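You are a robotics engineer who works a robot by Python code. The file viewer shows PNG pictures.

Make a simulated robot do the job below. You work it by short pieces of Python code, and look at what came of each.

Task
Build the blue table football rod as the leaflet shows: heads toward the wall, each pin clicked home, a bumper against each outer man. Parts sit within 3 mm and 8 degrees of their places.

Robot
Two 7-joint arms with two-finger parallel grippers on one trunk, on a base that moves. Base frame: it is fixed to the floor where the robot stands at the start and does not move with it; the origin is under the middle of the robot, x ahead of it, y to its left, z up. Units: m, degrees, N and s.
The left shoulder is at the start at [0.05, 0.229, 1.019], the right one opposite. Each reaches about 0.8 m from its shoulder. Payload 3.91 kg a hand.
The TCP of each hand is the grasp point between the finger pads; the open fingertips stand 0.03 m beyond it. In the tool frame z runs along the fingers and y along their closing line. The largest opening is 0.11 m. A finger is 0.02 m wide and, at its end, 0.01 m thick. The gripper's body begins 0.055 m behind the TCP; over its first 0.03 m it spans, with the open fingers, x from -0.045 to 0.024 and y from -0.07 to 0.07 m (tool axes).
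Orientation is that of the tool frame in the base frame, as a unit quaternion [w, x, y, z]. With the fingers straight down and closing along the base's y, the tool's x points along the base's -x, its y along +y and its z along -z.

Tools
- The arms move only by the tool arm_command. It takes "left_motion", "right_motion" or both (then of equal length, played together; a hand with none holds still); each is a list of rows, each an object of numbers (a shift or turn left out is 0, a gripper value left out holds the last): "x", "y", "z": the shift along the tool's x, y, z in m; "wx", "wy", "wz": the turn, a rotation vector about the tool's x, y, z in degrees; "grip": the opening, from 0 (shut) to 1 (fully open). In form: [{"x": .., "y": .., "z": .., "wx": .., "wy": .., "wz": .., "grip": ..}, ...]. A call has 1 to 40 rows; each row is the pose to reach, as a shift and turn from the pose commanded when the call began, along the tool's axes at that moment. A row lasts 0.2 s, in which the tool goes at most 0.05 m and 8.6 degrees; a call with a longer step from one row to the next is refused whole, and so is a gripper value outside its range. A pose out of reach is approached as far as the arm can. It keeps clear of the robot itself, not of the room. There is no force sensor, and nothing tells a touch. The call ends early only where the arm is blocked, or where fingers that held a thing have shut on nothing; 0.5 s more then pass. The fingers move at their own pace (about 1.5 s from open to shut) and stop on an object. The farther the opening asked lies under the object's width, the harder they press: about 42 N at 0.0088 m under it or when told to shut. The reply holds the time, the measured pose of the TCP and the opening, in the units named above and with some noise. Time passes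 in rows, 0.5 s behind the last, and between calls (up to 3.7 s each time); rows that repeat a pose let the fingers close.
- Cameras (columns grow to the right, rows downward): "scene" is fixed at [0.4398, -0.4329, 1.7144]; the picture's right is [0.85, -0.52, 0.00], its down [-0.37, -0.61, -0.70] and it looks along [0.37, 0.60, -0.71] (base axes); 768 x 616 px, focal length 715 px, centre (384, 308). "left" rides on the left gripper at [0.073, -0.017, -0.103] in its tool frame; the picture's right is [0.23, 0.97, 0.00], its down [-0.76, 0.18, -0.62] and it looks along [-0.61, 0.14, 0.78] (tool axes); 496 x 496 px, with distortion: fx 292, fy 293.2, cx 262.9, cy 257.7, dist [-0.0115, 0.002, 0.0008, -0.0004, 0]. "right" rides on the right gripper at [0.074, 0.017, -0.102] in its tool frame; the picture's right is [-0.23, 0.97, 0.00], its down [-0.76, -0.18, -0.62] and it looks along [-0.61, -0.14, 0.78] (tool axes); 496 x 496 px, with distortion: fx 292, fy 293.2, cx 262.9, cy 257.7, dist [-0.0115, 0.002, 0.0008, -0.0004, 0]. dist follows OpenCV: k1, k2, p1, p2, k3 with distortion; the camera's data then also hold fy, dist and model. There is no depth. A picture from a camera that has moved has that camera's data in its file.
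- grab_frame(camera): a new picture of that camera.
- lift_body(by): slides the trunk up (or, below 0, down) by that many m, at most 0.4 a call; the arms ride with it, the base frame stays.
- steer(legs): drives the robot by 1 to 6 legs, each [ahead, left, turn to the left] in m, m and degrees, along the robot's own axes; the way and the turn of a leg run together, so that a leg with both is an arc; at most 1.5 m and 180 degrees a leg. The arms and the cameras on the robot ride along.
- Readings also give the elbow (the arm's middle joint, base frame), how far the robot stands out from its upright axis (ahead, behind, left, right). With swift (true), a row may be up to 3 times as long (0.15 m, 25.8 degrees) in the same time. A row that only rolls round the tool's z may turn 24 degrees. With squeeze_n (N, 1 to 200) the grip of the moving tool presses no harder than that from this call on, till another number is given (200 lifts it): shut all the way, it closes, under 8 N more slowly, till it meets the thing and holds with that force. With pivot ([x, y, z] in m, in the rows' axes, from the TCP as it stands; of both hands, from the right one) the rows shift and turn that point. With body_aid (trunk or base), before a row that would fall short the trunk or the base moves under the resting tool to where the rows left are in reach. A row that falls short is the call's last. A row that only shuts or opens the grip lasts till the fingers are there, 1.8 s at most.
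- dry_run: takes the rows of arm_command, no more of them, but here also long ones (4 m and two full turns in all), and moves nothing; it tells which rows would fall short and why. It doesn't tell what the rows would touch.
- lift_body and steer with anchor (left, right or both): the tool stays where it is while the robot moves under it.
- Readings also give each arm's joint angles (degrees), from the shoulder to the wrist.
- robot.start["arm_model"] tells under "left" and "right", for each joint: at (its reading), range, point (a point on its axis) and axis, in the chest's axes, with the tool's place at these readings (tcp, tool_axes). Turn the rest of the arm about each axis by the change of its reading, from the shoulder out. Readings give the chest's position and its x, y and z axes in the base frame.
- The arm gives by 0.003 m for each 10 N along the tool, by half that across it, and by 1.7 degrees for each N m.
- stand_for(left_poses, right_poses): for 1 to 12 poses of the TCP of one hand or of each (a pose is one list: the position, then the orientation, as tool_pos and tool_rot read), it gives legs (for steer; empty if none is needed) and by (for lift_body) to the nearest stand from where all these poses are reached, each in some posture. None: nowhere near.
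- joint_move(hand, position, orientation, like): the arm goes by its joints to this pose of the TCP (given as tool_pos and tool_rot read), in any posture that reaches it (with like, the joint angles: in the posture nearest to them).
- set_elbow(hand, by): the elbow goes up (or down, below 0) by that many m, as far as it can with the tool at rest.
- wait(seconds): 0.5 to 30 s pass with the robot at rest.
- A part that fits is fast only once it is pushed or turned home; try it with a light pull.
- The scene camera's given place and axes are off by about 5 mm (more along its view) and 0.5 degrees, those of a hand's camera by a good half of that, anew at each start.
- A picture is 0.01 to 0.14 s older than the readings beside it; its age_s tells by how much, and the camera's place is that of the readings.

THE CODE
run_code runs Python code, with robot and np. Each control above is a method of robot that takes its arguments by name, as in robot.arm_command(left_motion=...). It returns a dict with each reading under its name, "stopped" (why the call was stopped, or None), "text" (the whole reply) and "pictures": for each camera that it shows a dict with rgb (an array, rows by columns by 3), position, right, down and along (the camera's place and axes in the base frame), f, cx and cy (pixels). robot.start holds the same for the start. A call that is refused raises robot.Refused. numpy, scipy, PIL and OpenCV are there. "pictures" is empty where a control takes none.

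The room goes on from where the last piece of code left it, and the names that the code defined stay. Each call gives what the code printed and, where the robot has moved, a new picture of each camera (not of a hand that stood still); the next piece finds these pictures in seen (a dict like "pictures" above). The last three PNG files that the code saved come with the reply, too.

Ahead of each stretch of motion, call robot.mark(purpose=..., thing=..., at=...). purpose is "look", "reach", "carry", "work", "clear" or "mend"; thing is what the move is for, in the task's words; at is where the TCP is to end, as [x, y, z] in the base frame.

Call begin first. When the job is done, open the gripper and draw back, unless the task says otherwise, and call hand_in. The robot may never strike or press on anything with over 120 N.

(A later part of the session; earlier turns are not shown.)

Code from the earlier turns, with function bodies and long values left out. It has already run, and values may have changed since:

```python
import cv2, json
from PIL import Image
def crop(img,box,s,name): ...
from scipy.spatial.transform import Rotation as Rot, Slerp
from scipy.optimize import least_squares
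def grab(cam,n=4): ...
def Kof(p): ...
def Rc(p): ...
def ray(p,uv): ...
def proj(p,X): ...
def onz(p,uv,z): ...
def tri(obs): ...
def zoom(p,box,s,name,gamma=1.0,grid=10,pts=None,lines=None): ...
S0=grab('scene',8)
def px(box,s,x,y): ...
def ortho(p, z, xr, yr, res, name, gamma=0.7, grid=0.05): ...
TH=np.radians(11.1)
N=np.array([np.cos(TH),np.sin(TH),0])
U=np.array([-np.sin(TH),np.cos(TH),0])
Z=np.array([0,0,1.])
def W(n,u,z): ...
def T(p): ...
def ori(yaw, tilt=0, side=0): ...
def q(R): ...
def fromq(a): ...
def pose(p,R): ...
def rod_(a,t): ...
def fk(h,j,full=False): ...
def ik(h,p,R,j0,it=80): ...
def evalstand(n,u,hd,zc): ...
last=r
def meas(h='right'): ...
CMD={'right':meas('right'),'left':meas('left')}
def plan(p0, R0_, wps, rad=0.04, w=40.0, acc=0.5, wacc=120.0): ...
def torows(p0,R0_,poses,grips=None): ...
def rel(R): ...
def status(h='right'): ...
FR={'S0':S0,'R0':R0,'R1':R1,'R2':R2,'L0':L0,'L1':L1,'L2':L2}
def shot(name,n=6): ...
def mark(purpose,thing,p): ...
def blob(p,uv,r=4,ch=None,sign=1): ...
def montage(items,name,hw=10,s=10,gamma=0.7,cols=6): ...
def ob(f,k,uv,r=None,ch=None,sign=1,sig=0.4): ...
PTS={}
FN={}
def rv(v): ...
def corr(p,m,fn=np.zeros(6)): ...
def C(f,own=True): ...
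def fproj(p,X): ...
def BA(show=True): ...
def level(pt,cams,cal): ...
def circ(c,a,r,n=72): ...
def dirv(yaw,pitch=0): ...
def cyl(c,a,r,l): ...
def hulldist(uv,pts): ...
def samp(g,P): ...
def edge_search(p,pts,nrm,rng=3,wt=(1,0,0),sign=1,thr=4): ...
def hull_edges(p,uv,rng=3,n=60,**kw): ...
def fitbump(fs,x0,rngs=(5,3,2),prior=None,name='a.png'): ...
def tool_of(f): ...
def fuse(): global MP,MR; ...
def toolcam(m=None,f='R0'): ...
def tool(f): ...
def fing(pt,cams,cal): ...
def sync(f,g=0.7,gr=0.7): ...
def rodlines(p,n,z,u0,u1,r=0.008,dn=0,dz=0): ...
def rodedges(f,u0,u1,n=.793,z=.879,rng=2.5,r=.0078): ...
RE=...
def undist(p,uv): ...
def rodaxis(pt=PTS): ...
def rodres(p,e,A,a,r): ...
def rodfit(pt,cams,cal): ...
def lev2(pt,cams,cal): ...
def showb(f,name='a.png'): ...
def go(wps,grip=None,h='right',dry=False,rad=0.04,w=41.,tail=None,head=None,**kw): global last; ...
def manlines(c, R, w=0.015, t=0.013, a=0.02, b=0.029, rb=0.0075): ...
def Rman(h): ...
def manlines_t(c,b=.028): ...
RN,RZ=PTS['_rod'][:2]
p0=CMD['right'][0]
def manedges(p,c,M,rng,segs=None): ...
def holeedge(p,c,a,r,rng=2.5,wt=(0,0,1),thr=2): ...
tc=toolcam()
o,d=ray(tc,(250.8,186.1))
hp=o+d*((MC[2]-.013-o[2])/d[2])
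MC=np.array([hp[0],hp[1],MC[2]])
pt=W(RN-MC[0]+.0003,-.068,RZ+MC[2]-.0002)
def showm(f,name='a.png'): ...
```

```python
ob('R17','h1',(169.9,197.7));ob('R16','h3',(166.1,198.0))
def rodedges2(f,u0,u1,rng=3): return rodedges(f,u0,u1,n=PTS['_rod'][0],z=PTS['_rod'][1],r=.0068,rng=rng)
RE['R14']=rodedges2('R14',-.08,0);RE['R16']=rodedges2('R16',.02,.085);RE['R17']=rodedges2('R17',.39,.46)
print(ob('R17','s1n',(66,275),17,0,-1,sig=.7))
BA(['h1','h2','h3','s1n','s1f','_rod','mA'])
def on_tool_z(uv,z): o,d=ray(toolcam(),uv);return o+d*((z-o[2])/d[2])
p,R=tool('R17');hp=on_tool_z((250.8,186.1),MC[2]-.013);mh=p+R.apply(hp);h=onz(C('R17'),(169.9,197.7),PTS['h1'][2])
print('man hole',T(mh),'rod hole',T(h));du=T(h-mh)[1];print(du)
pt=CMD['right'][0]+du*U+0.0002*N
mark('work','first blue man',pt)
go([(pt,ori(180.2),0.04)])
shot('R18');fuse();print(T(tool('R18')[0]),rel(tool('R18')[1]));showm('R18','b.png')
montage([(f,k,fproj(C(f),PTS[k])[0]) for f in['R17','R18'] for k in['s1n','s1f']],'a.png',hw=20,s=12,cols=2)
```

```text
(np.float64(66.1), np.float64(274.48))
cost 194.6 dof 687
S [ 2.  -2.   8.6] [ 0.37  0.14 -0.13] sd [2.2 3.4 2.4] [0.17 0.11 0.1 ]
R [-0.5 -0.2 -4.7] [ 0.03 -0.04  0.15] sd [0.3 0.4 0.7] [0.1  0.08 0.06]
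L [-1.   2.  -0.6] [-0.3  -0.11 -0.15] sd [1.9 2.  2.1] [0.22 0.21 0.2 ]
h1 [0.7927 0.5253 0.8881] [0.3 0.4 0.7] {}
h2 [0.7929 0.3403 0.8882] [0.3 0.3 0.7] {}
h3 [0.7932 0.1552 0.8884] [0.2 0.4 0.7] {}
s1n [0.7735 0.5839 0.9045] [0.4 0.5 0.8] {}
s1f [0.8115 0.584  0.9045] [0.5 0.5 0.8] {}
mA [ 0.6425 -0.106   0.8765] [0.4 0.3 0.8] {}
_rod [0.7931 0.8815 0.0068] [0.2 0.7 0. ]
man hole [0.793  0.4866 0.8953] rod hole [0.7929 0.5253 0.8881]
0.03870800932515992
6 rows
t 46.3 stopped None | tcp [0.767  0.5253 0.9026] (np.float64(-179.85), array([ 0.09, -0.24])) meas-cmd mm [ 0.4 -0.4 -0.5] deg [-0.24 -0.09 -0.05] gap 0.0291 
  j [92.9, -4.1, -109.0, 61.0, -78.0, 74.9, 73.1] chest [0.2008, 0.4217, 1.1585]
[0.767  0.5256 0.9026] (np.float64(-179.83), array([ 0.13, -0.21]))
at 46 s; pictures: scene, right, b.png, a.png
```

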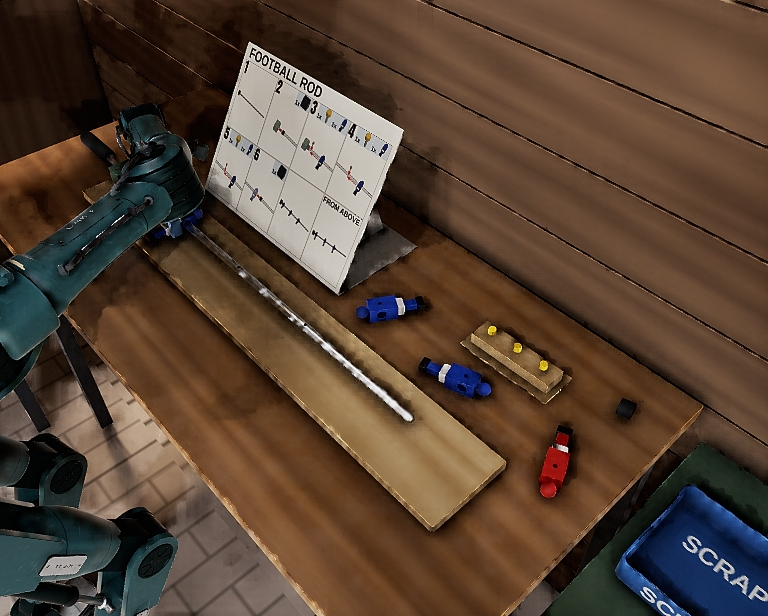

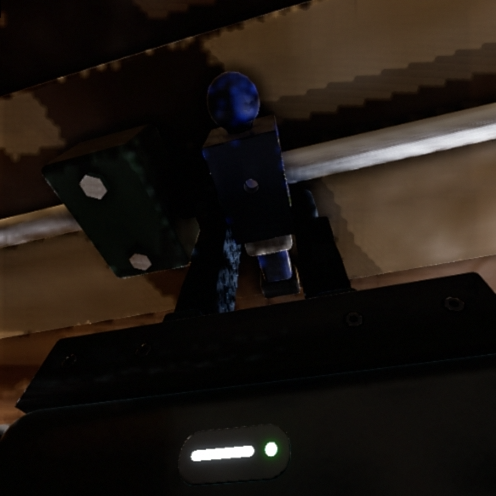

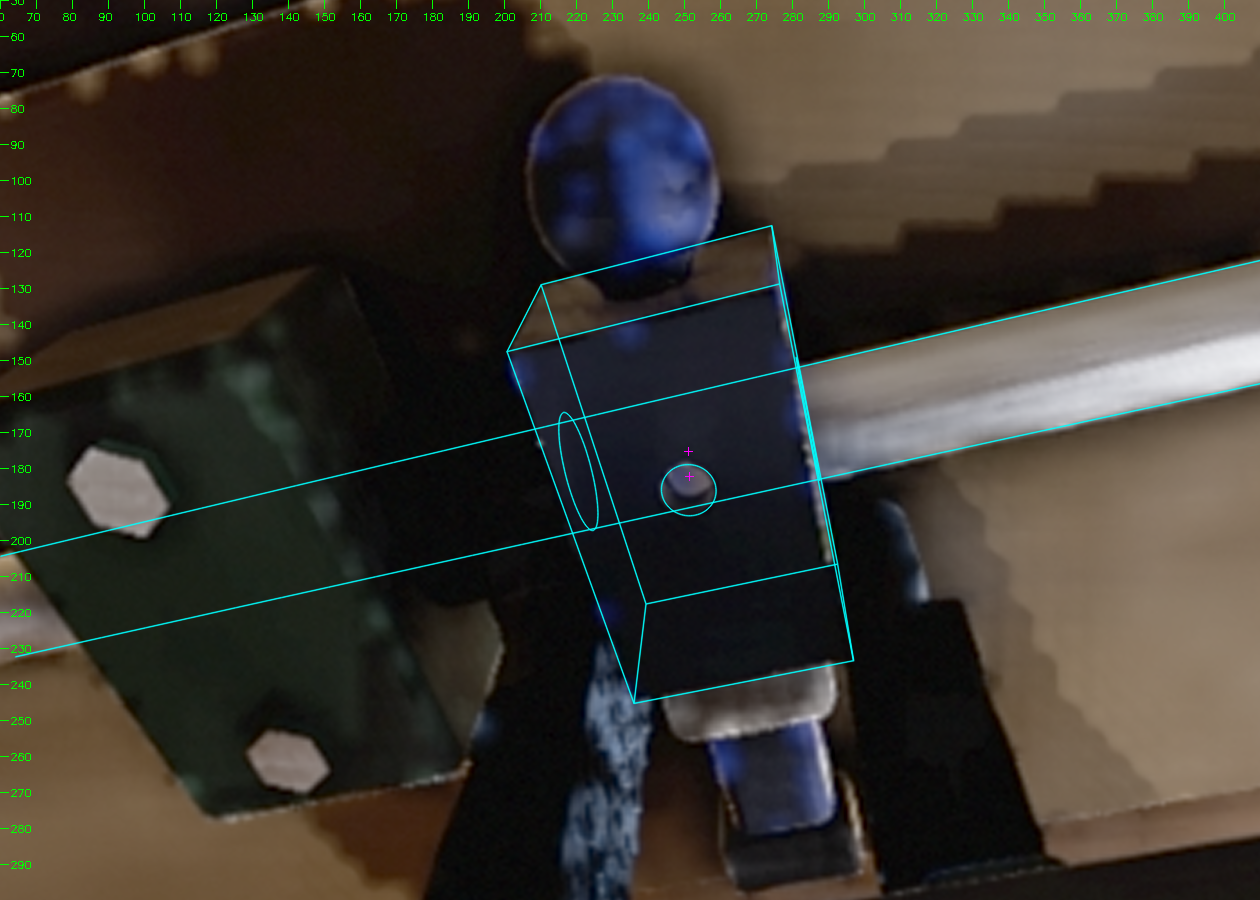

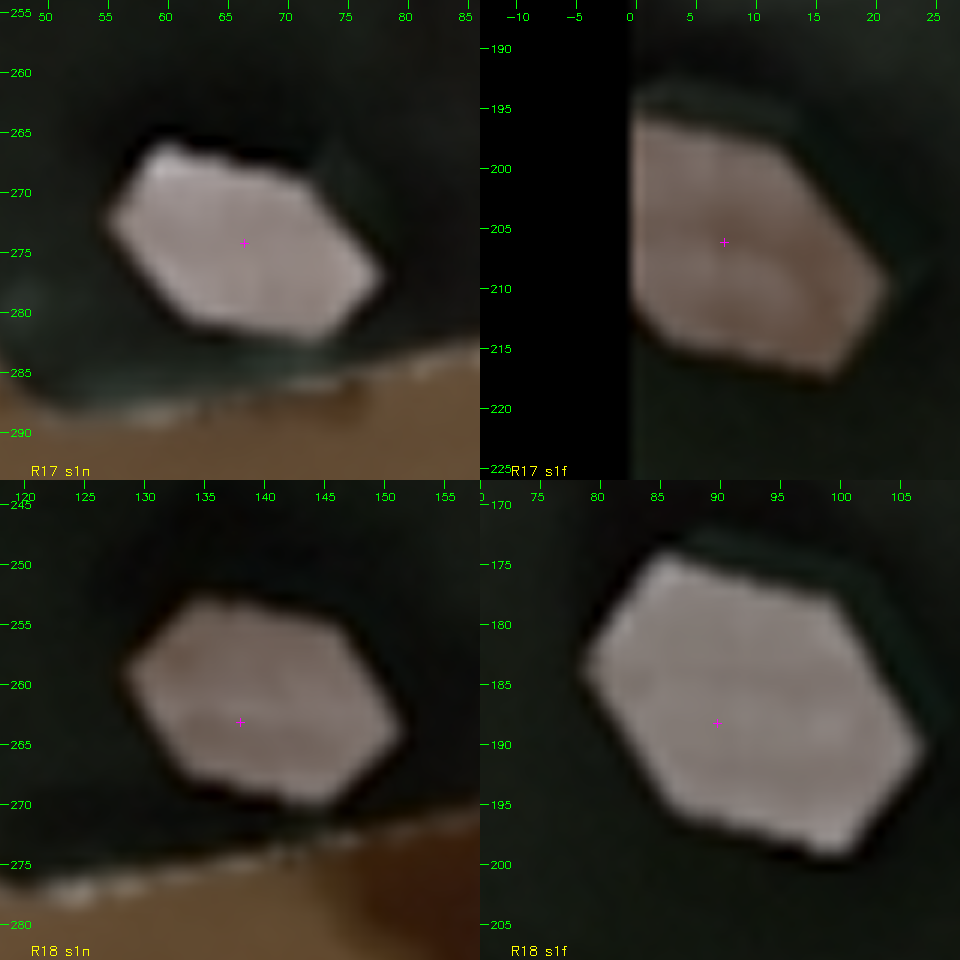

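```python
print(ob('R18','s1n',(139.7,261.3),17,0,-1,sig=.5),ob('R18','s1f',(92.7,186.7),21,0,-1,sig=.5))
RE['R18']=rodedges2('R18',.43,.50)
BA(['h1','s1n','s1f','_rod'])
def manhole(f,uv=(250.8,186.1)): p,R=tool(f);return p+R.apply(on_tool_z(uv,MC[2]-.013))
print(T(manhole('R18')),T(tool('R18')[0]),FN['R18'])
x=grab('right',16)
zoom(x,(230,165,272,207),20,'a.png',0.4,5,lines=[fproj(C('R18'),circ(PTS['h1'],Z,.003))])
```

```text
(np.float64(139.97), np.float64(261.56)) (np.float64(92.64), np.float64(186.72))
cost 198.1 dof 751
S [ 1.9 -2.2  9. ] [ 0.35  0.14 -0.14] sd [2.2 3.4 2.4] [0.17 0.11 0.1 ]
R [-0.5 -0.2 -4.5] [ 0.05 -0.06  0.15] sd [0.3 0.4 0.7] [0.1  0.08 0.06]
L [-1.1  1.8 -0.5] [-0.28 -0.13 -0.14] sd [1.9 2.  2.1] [0.22 0.21 0.2 ]
h1 [0.7927 0.5251 0.8878] [0.3 0.4 0.7] {}
s1n [0.7735 0.5836 0.9041] [0.4 0.4 0.8] {}
s1f [0.8115 0.5836 0.904 ] [0.4 0.4 0.8] {}
_rod [0.793  0.8813 0.0068] [0.2 0.7 0. ]
[0.7932 0.5259 0.8938] [0.7669 0.5261 0.903 ] [-0.0001  0.0004  0.0004  0.0007  0.0004 -0.0005]
at 46 s; pictures: a.png
```

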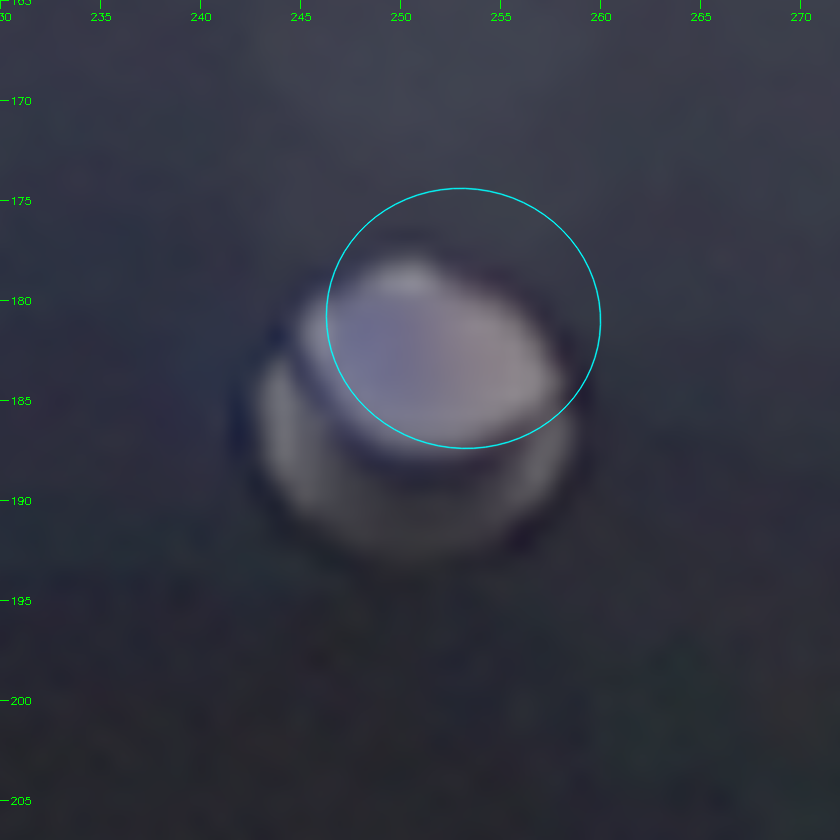

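```python
mark('clear','first blue man',CMD['right'][0])
go([],head=0.36)
shot('R19',12);fuse();showm('R19','b.png')
zoom(R19,(230,165,272,207),20,'a.png',0.4,5)
for ps in ([pose(W(1.007,-.05,.94),ori(180)),pose(W(.793,.525,.91),ori(180))],[pose(W(1.007,-.05,.90),ori(180)),pose(W(1.007,-.1,.90),ori(180)),pose(W(.793,.54,.91),ori(180))],[pose(W(1.06,-.1,.90),ori(180)),pose(W(.793,.54,.91),ori(180))]):
    print(robot.stand_for(right_poses=ps)['text'])
```

```text
1 rows
t 46.9 stopped None | tcp [0.7683 0.527  0.9035] (np.float64(-179.85), array([-0.11,  0.01])) meas-cmd mm [1.8 1.3 0.4] deg [ 0.01  0.11 -0.05] gap 0.0392 
  j [92.6, -4.2, -108.9, 60.6, -77.9, 74.8, 72.8] chest [0.2012, 0.422, 1.1585]
legs: [[0.0, -0.225, 0.0], [0.0, 0.0, 60.0]]
by: 0.0
legs: [[0.0, -0.225, 0.0], [0.0, 0.0, 60.0]]
by: 0.0
legs: [[0.0, -0.225, 0.0], [0.0, 0.0, 60.0]]
by: 0.0
at 47 s; pictures: scene, right, b.png, a.png
```

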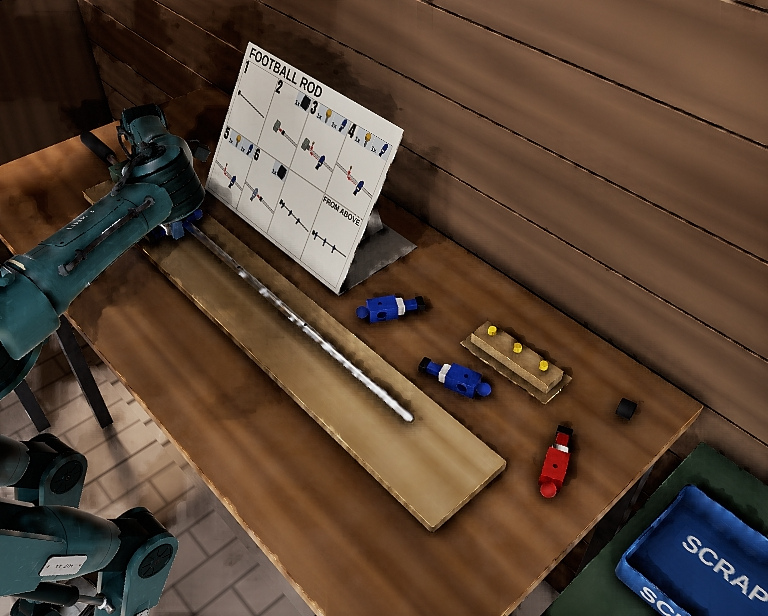

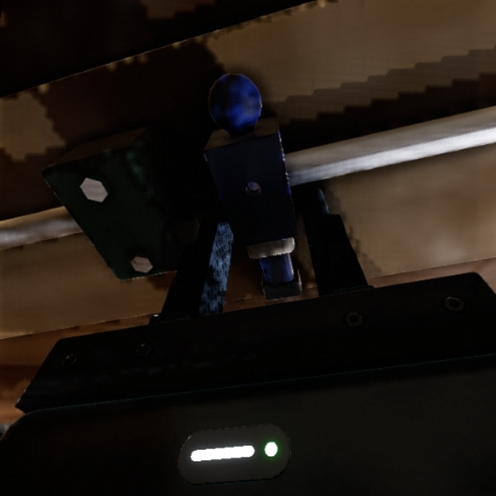

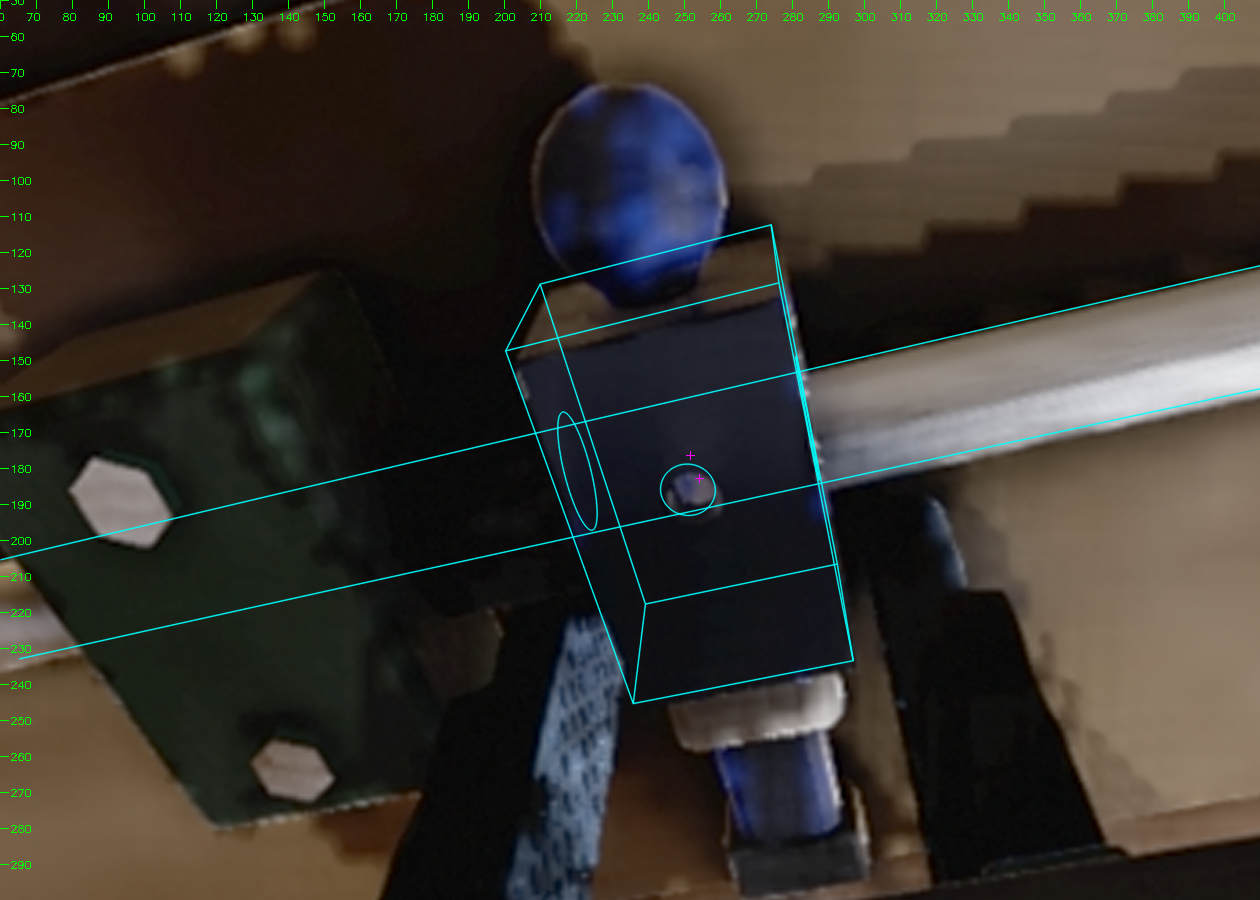

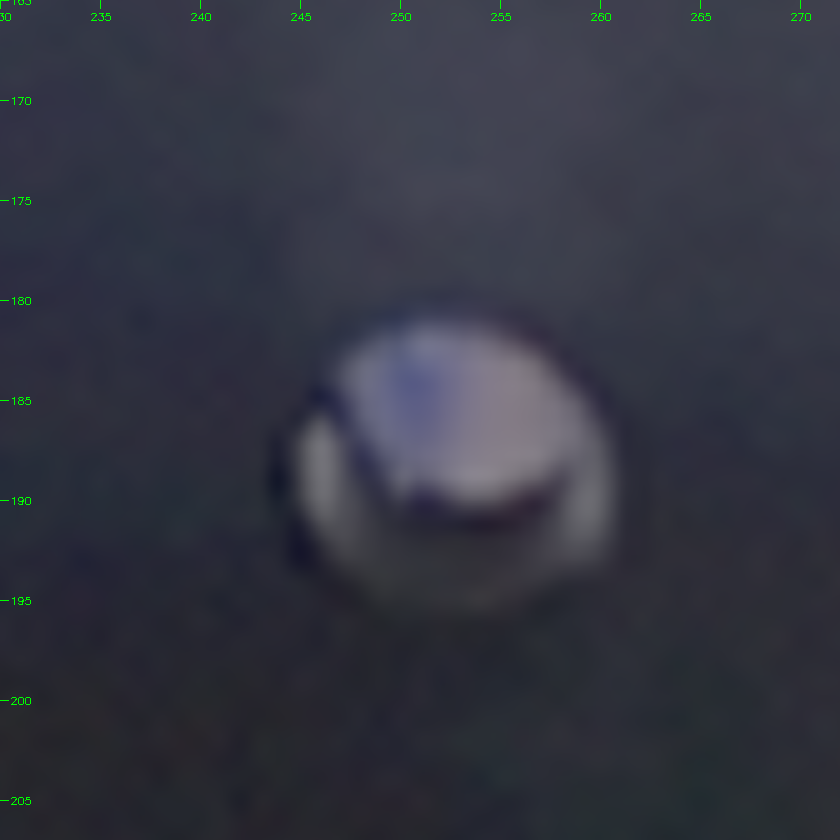

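```python
print(ob('R19','s1n',(141,264),17,0,-1,sig=.5),ob('R19','s1f',(93.5,189.5),21,0,-1,sig=.5));ob('R19','m1',(252.7,188.3));RE['R19']=rodedges2('R19',.43,.50)
print('back edge',T(onz(C('S0'),(703,406),.85)),'front',T(onz(C('R12'),(440,118),.85)),T(onz(C('R3'),(100,130),.85)))
p0=CMD['right'][0];mark('clear','first blue man',p0+.06*Z)
go([(p0+.06*Z,ori(180.2),0.12)])
shot('R20');fuse()
def steer_to(n,u,hd,**kw):
    global last
    x,y,h=last['robot x, y, heading'];th=np.degrees(TH)+hd-h
    v=Rot.from_euler('z',-h-th/2,degrees=True).apply(W(n,u,0)-[x,y,0])/np.sinc(np.radians(th)/2/np.pi)
    r=robot.steer(legs=[[float(v[0]),float(v[1]),float(th)]],**kw);last=r;print(r['text'])
    x2,y2,h2=r['robot x, y, heading'];Rz=Rot.from_euler('z',h2-h,degrees=True)
    for k in CMD: CMD[k]=(Rz.apply(CMD[k][0]-[x,y,0])+[x2,y2,0],Rz*CMD[k][1])
    status()
mark('reach','first pin',PTS['pa']+.025*Z)
steer_to(.338,.262,25)
shot('R21');fuse()
zoom(R20,(120,60,340,270),5,'a.png',0.45,10)
```

```text
(np.float64(141.39), np.float64(264.3)) (np.float64(93.49), np.float64(189.64))
back edge [ 1.1491 -0.3484  0.85  ] front [ 0.5357 -0.1257  0.85  ] [ 0.536  -0.0721  0.85  ]
4 rows
t 48.2 stopped None | tcp [0.7686 0.5274 0.9635] (np.float64(-179.85), array([-0.11,  0.01])) meas-cmd mm [2.  1.7 0.4] deg [ 0.01  0.11 -0.05] gap 0.0392 
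  j [98.4, -3.0, -105.4, 62.2, -74.9, 80.1, 72.8] chest [0.2013, 0.422, 1.1585]
clock: 50.2
left_tool_pos: [0.4246, 0.7125, 1.3071]
left_tool_rot: [0.001, -0.311, 0.95, 0.0]
left_finger_gap: 0.1101
left_joint angles: [-12.0, 143.4, 46.7, 92.6, 145.3, -104.3, 39.1]
left_elbow: [0.1339, 0.7175, 1.4059]
right_tool_pos: [0.6543, 0.6705, 0.9629]
right_tool_rot: [-0.001, 0.974, 0.225, -0.002]
right_finger_gap: 0.0392
right_joint angles: [98.4, -2.9, -105.4, 62.4, -74.9, 80.1, 72.9]
right_elbow: [0.6823, 0.3735, 1.1986]
trunk travel left (down, up): [-0.379, 0.124]
robot x, y, heading: [0.28, 0.3205, 36.2]
stands out: [0.605, 0.295, 0.477, 0.295]
chest position: [0.2803, 0.3213, 1.1595]
chest axes: [[0.808, 0.5892, 0.0], [-0.5892, 0.808, 0.0002], [0.0001, -0.0002, 1.0]]
t 50.2 stopped None | tcp [0.7711 0.532  0.9629] (np.float64(-165.08), array([-0.23,  0.11])) meas-cmd mm [ 2.3  2.8 -0.2] deg [ 0.11  0.23 -0.08] gap 0.0392 
  j [98.4, -2.9, -105.4, 62.4, -74.9, 80.1, 72.9] chest [0.2803, 0.3213, 1.1595]
at 50 s; pictures: scene, right, left, a.png
```

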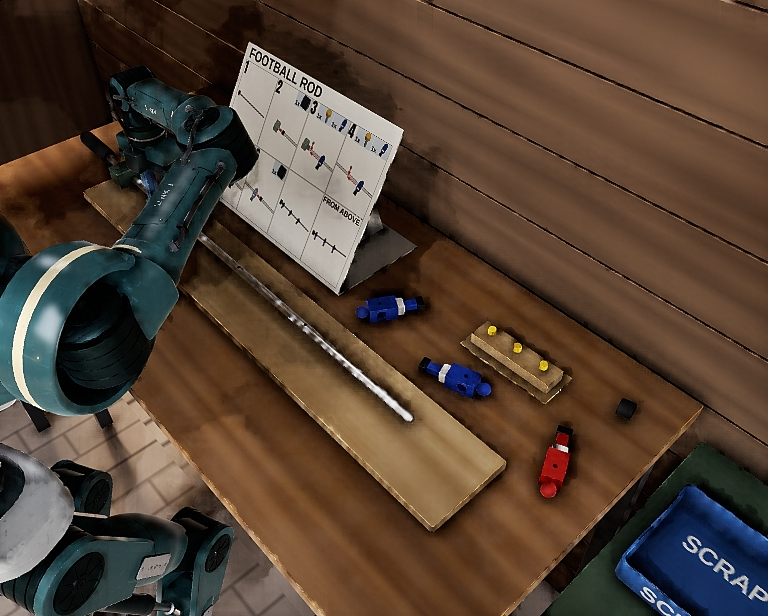

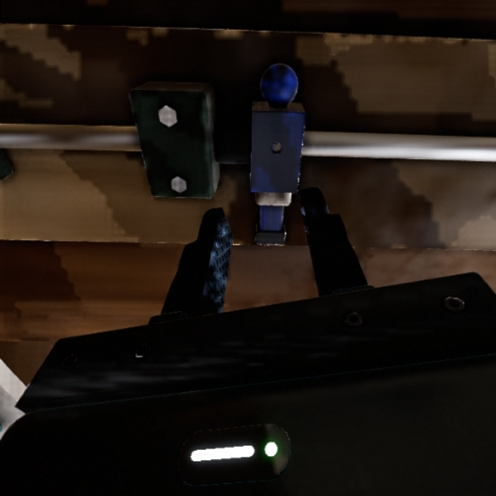

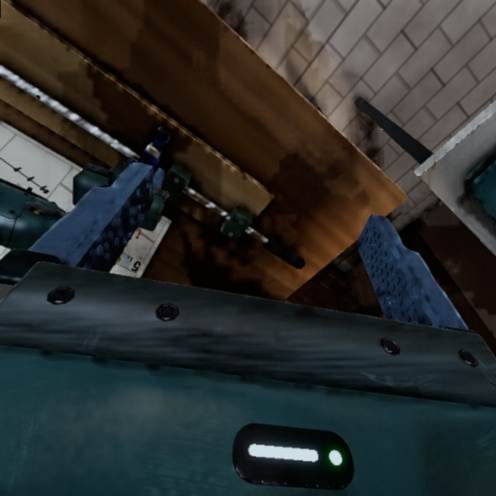

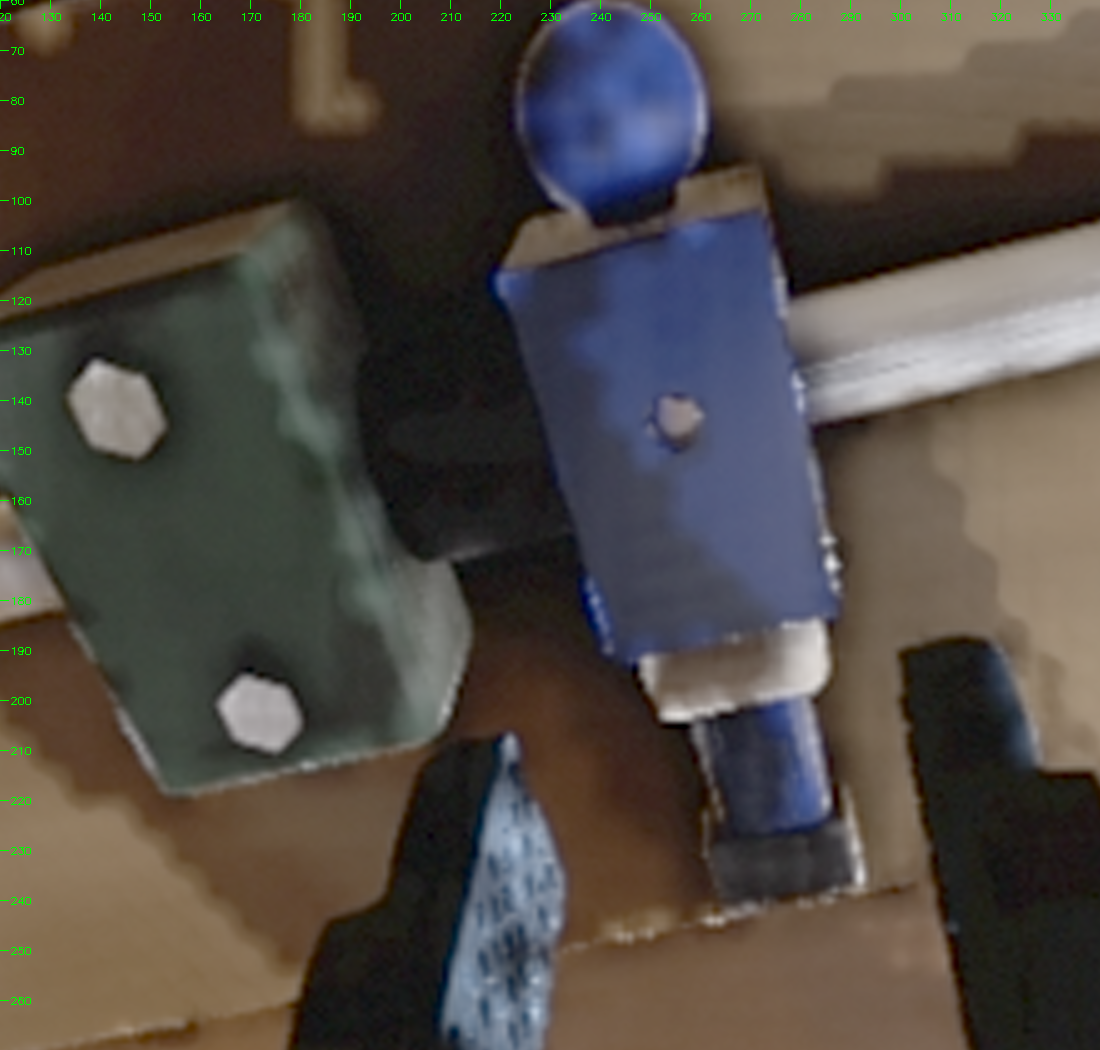

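```python
print(fproj(C('R21'),np.array([PTS['s1n'],PTS['s1f']])))
print(ob('R21','s1n',(179,185),13,0,-1,sig=.5),ob('R21','s1f',(167,116),15,0,-1,sig=.5))
print(ob('R20','s1n',(172,202.5),13,0,-1,sig=.5),ob('R20','s1f',(143.4,142),15,0,-1,sig=.5));ob('R20','m1',(254.9,144.3))
sync('R21',0.7,0.5)
pt=W(1.0065,-.0506,.94)
mark('reach','first pin',W(1.0065,-.0506,.908))
go([(W(.80,.13,.975),ori(-175),0.22,0.1),(pt+W(-.02,.01,.02),ori(180),0.2,.03),(pt,ori(180),0.1)],grip=0.28)
shot('R22');fuse();print(T(tool('R22')[0]),rel(tool('R22')[1]))
zoom(R22,(180,90,480,260),4.3,'a.png',0.8,10,pts=fproj(C('R22'),np.array([PTS['pa'],PTS['pb']])))
```

```text
[[177.6335 184.5161]
 [166.4689 115.9392]]
(np.float64(178.24), np.float64(184.16)) (np.float64(167.31), np.float64(115.81))
(np.float64(171.8), np.float64(202.7)) (np.float64(142.77), np.float64(141.51))
sync mm [ 2.2  2.6 -0.5] deg [ 0.06  0.21 -0.11]
19 rows
t 54.3 stopped None | tcp [ 1.0078 -0.0478  0.9413] (np.float64(-179.85), array([-0.1 ,  0.13])) meas-cmd mm [1.3 2.8 1.3] deg [0.13 0.1  0.15] gap 0.0311 
  j [103.0, 67.1, -116.6, 61.9, -78.4, 79.7, 17.5] chest [0.2805, 0.3213, 1.1591]
[ 1.0078 -0.0481  0.941 ] (np.float64(-179.86), array([-0.11,  0.1 ]))
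at 54 s; pictures: scene, right, a.png
```

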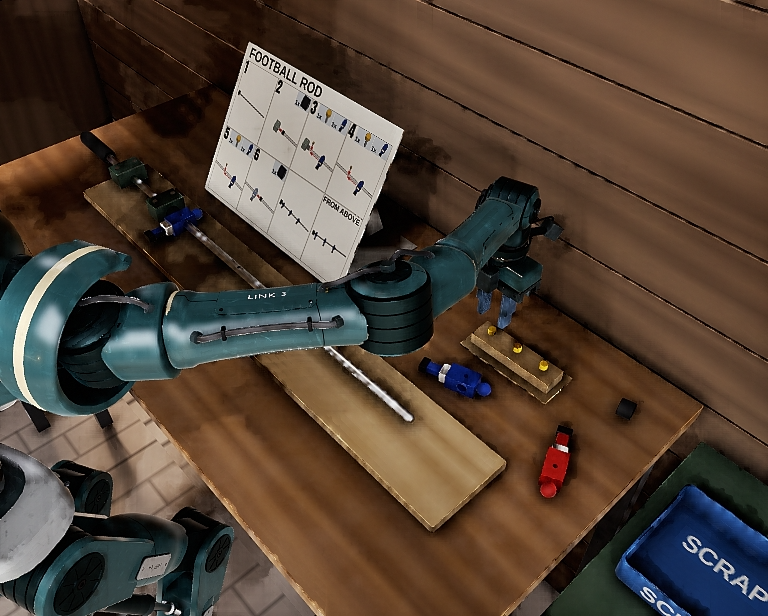

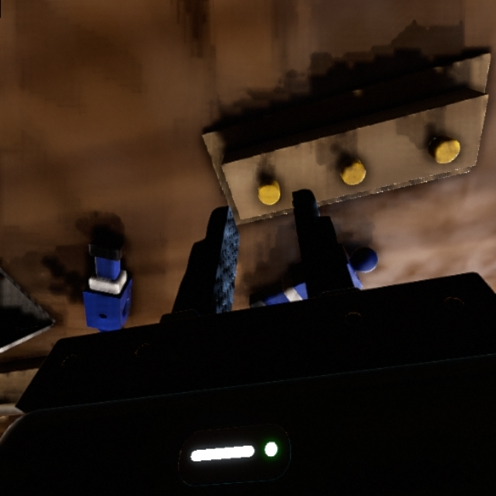

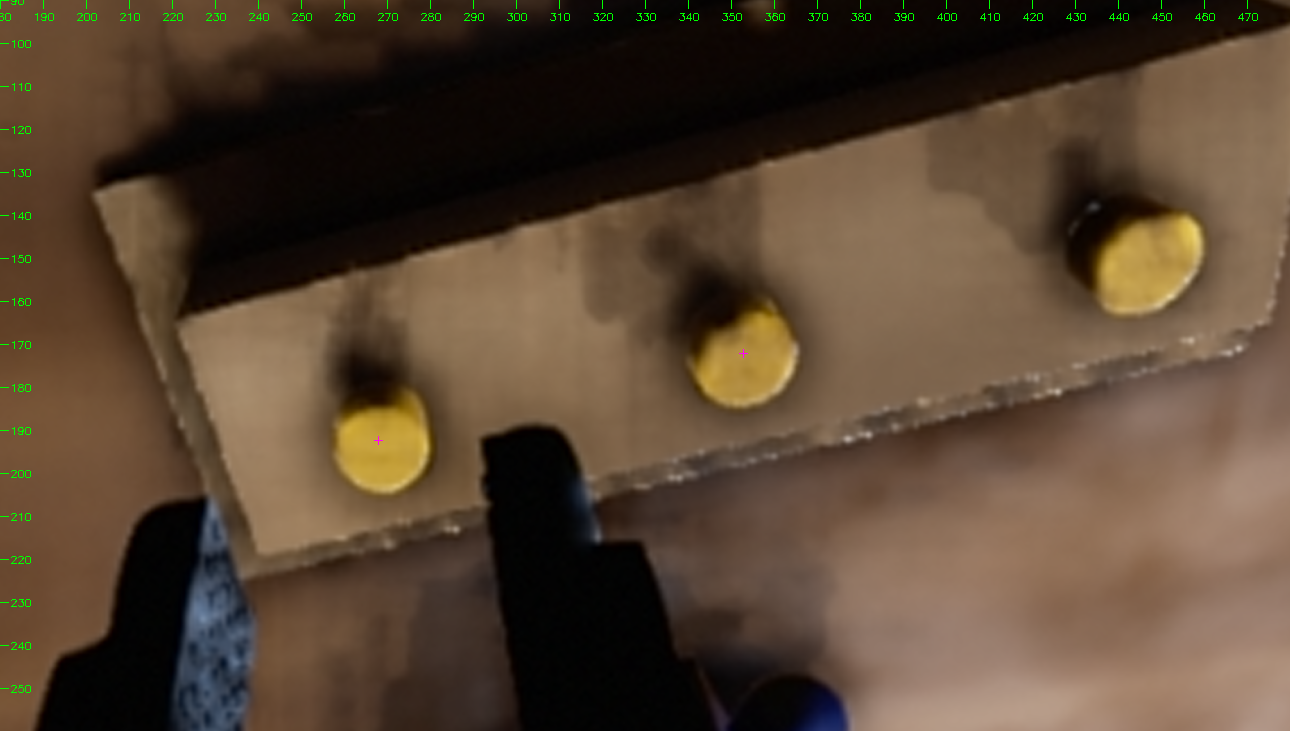

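```python
ob('R22','kfl',(221.3,164.3),sig=.6);ob('R22','knl',(239.6,218.9),sig=.6);ob('R22','knr',(476,164),sig=1.5);ob('R22','kfr',(488,94),sig=1.5)
ob('S0','knl',(471.3,332.6),sig=.6);ob('S0','kfl',(487.5,320),sig=.8);ob('S0','kfr',(563.3,371),sig=.6);ob('S0','knr',(547.2,385.6),sig=.6);ob('R1','knl',(61,295.6),sig=.5);ob('R1','kfl',(70.5,310.6),sig=.5)
print(ob('R22','mC',(103,317),7,2),ob('S0','mC',(379.6,303),3.5,2))
ob('R21','m1',(277,147.5),sig=1)
BA(['kfl','knl','knr','kfr','mC','mB','m1','h1','pa','pb'])
Image.fromarray(np.vstack([np.hstack([zoom(R22,(x-25,y-28,x+25,y+22),9,None,0.45,5) for x,y in[(268,190),(352,170),(445,150)]]),np.hstack([zoom(S0,(x-12,y-12,x+13,y+13),18,None,0.9,5) for x,y in[(492,330),(517,347),(543,365)]])])).save('a.png')
```

```text
(np.float64(102.4), np.float64(315.35)) (np.float64(379.22), np.float64(302.99))
cost 210.1 dof 835
S [ 1.7 -2.6  8.2] [ 0.33  0.15 -0.13] sd [2.1 3.1 1.9] [0.16 0.1  0.09]
R [-0.6 -0.2 -4.6] [ 0.04 -0.06  0.16] sd [0.3 0.4 0.6] [0.1  0.08 0.05]
L [-1.1  1.9 -0.5] [-0.29 -0.13 -0.14] sd [1.9 2.  2.1] [0.22 0.21 0.2 ]
h1 [0.7927 0.5252 0.888 ] [0.3 0.3 0.7] {}
mB [ 0.912  -0.0826  0.8765] [0.5 0.5 0.8] {}
pa [ 1.0066 -0.0506  0.8834] [0.8 0.7 1.1] {}
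pb [ 1.0076 -0.1014  0.8828] [0.8 0.7 1.1] {}
m1 [0.7929 0.5256 0.8928] [0.9 0.3 2.2] {'R21': [-0.7, 0.4]}
kfl [ 1.0264 -0.0255  0.8737] [0.6 0.5 1.1] {}
knl [ 0.9866 -0.0255  0.8725] [0.7 0.5 1. ] {}
knr [ 0.991  -0.1764  0.8726] [0.9 0.9 1.3] {}
kfr [ 1.0306 -0.1747  0.873 ] [0.8 0.9 1.3] {}
mC [0.9207 0.1206 0.8754] [0.6 0.8 1.1] {}
at 54 s; pictures: a.png
```

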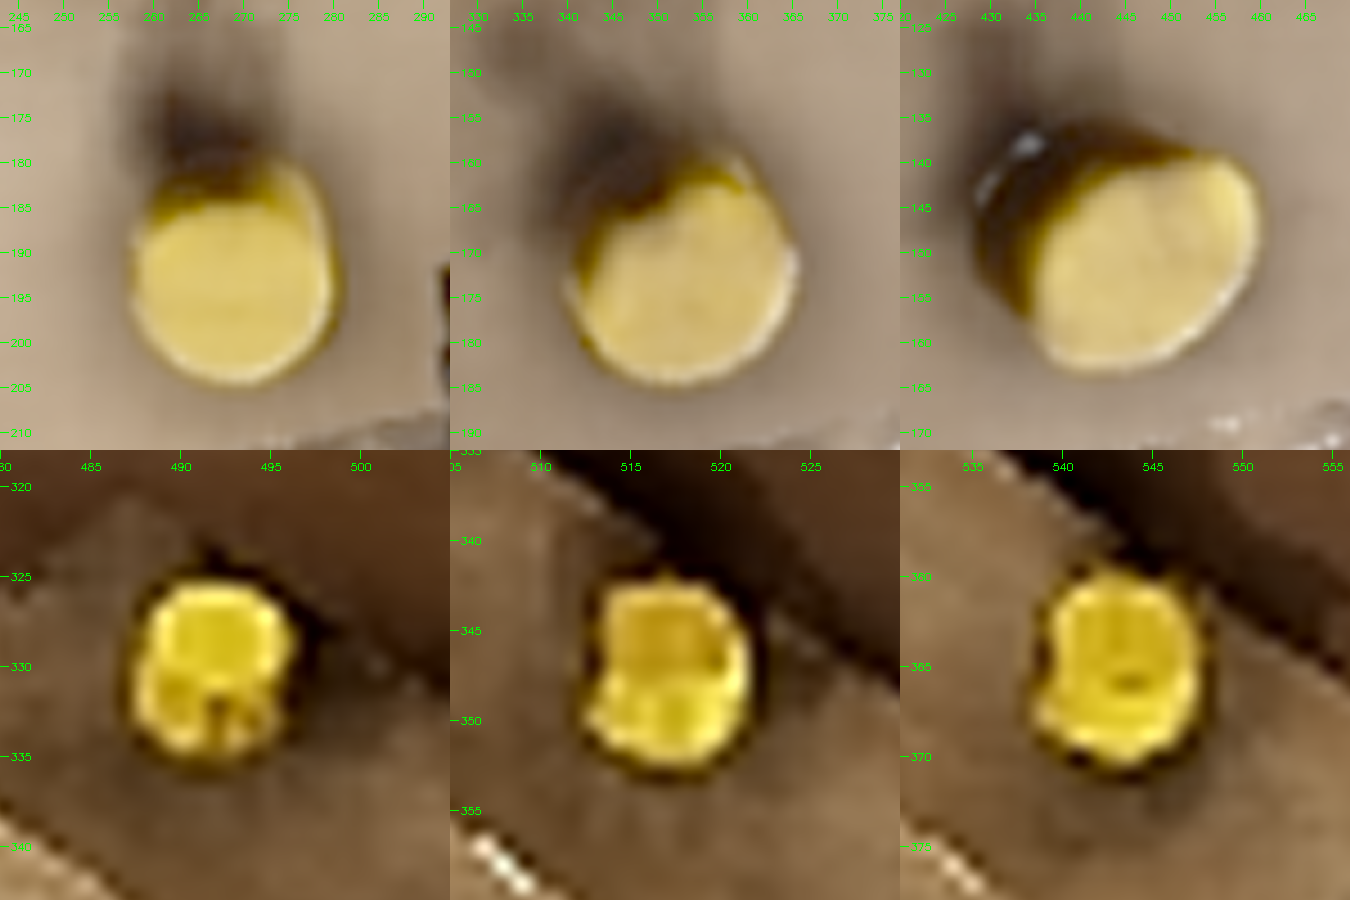

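```python
def fitpins(views,x0,rngs=(3,2,1.5)):
    x=np.array(x0,float);cams={f:C(f) for f,i in views}
    mdl=lambda x,i:np.vstack(cyl(W(x[2*i],x[2*i+1],x[6]),Z,x[7],x[8]))
    for rng in rngs:
        E={(f,i):hull_edges(cams[f],fproj(cams[f],mdl(x,i)),rng,n=40,wt=(.5,.5,0),sign=0,thr=8) for f,i in views}
        s=least_squares(lambda x:np.concatenate([hulldist(fproj(cams[f],mdl(x,i)),E[f,i]) for f,i in views]),x,x_scale=1e-3,loss='cauchy',f_scale=.3);x=s.x
    ims=[]
    for f,i in views:
        uv=fproj(cams[f],mdl(x,i));c=uv.mean(0).astype(int);hw=int(np.ptp(uv,axis=0).max()*0.8)
        ims.append(cv2.resize(zoom(cams[f],(c[0]-hw,c[1]-hw,c[0]+hw,c[1]+hw),160/hw,None,0.5,0,pts=E[f,i][::2],lines=[uv[:73],uv[73:],fproj(cams[f],circ(W(x[2*i],x[2*i+1],.873),Z,.003))]),(320,320)))
    while len(ims)%4: ims.append(ims[0]*0)
    Image.fromarray(np.vstack([np.hstack(ims[i:i+4]) for i in range(0,len(ims),4)])).save('a.png');print(x);return x
pc=T(tri([(C('R22'),(444,149.5)),(C('S0'),(543.3,365))])[0]);print(pc)
PX=fitpins([('R22',0),('R22',1),('R22',2),('S0',0),('S0',1),('S0',2),('R1',0),('R1',1)],[1.0068,-.0508,1.0078,-.1014,pc[0],pc[1],.883,.007,.01])
```

```text
[ 1.0097 -0.151   0.883 ]
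[ 1.0068 -0.0505  1.0083 -0.1006  1.0098 -0.1506  0.8826  0.0064  0.0085]
at 54 s; pictures: a.png
```

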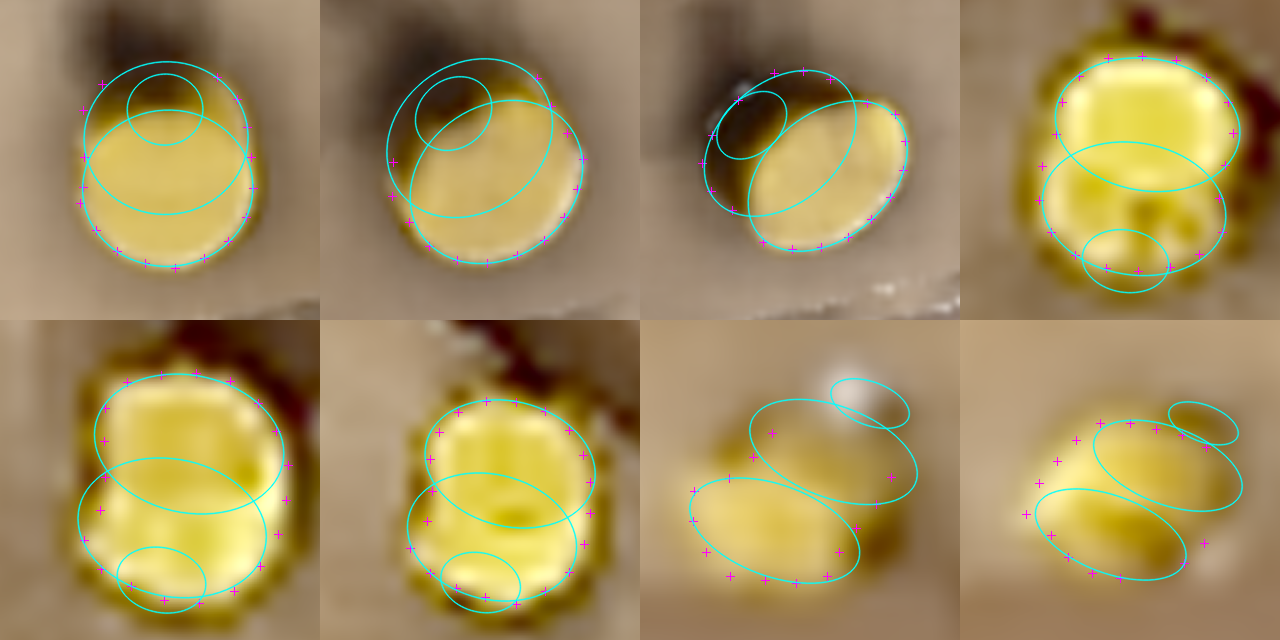

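```python
sync('R22',0.65,0.5)
pg=W(PX[0],PX[1],.9098);mark('reach','first pin',pg)
go([(pg,ori(180),0.06)])
shot('R23');fuse();print(T(tool('R23')[0]),rel(tool('R23')[1]))
def showpin(f,c,L=.024,box=(235,180,305,260),s=8,gamma=.5,extra=[]):
    tc=toolcam();c=np.array(c) # head top centre in tool frame
    ls=[circ(c,Z,.0065),circ(c+.009*Z,Z,.0065),circ(c+(.009+L)*Z,Z,.0027)]
    return zoom(FR[f],box,s,None,gamma,10,lines=[fproj(tc,l) for l in ls]+extra)
p,R=tool('R23');PC=R.inv().apply(W(PX[0],PX[1],.887)-p);print(PC)
Image.fromarray(showpin('R23',PC)).save('a.png')
```

```text
sync mm [1.4 2.8 1. ] deg [0.13 0.1  0.11]
4 rows
t 55.5 stopped None | tcp [ 1.0078 -0.0498  0.9097] (np.float64(-179.85), array([0., 0.])) meas-cmd mm [ 1.   0.6 -0.1] deg [0.   0.   0.15] gap 0.0311 
  j [98.6, 66.6, -116.7, 61.0, -77.6, 75.3, 16.9] chest [0.2805, 0.3213, 1.1591]
[ 1.0071 -0.0499  0.9096] (np.float64(-179.87), array([-0.05,  0.03]))
[-0.0003  0.0006  0.0226]
at 55 s; pictures: scene, right, a.png
```

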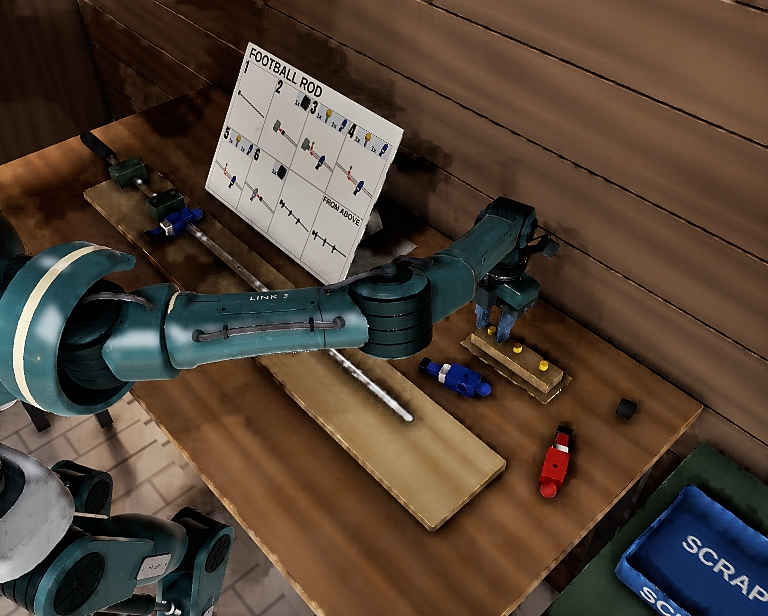

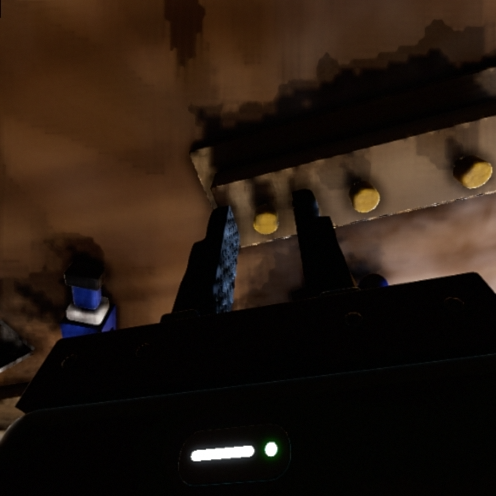

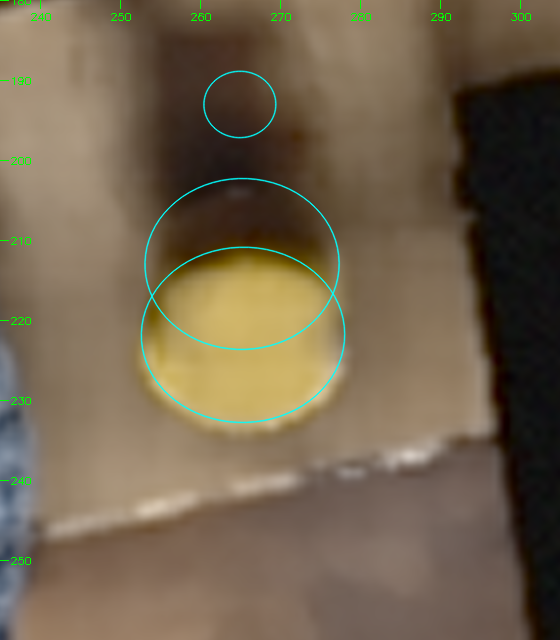

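```python
p0=CMD['right'][0]
mark('reach','first pin',p0)
go([],head=0.0)
shot('R24');fuse()
mark('carry','first pin',W(.793,.5255,.96))
go([(p0+.045*Z,ori(180),0.07)])
shot('R25',12);fuse()
PC=on_tool_z((265.3,222.9),.0226);PC[1]=0;print(PC)
Image.fromarray(np.hstack([showpin(f,PC,box=(240,180,295,245),gamma=.45) for f in['R23','R24','R25']])).save('a.png')
zoom(R25,(225,150,310,245),11,'b.png',.5,10)
shot('S2',8);p,R=tool('R25')
zoom(S2,(470,285,525,345),16,'c.png',.6,10,pts=fproj(C('S2'),p+R.apply([PC,PC+.009*Z,PC+.033*Z])))
```

```text
1 rows
t 56.2 stopped None | tcp [ 1.0077 -0.0498  0.9096] (np.float64(-179.85), array([0., 0.])) meas-cmd mm [ 0.9  0.6 -0.2] deg [0.   0.   0.15] gap 0.0113 
  j [98.6, 66.6, -116.7, 61.0, -77.6, 75.3, 16.9] chest [0.2804, 0.3213, 1.1591]
4 rows
t 57.4 stopped None | tcp [ 1.0059 -0.0509  0.9538] (np.float64(-179.85), array([0., 0.])) meas-cmd mm [-0.8 -0.4 -1. ] deg [ 0.   -0.    0.15] gap 0.0113 
  j [105.9, 67.6, -118.3, 62.6, -78.3, 80.9, 17.5] chest [0.2804, 0.3212, 1.1594]
[-0.0008  0.      0.0226]
at 57 s; pictures: scene, right, a.png, b.png, c.png
```

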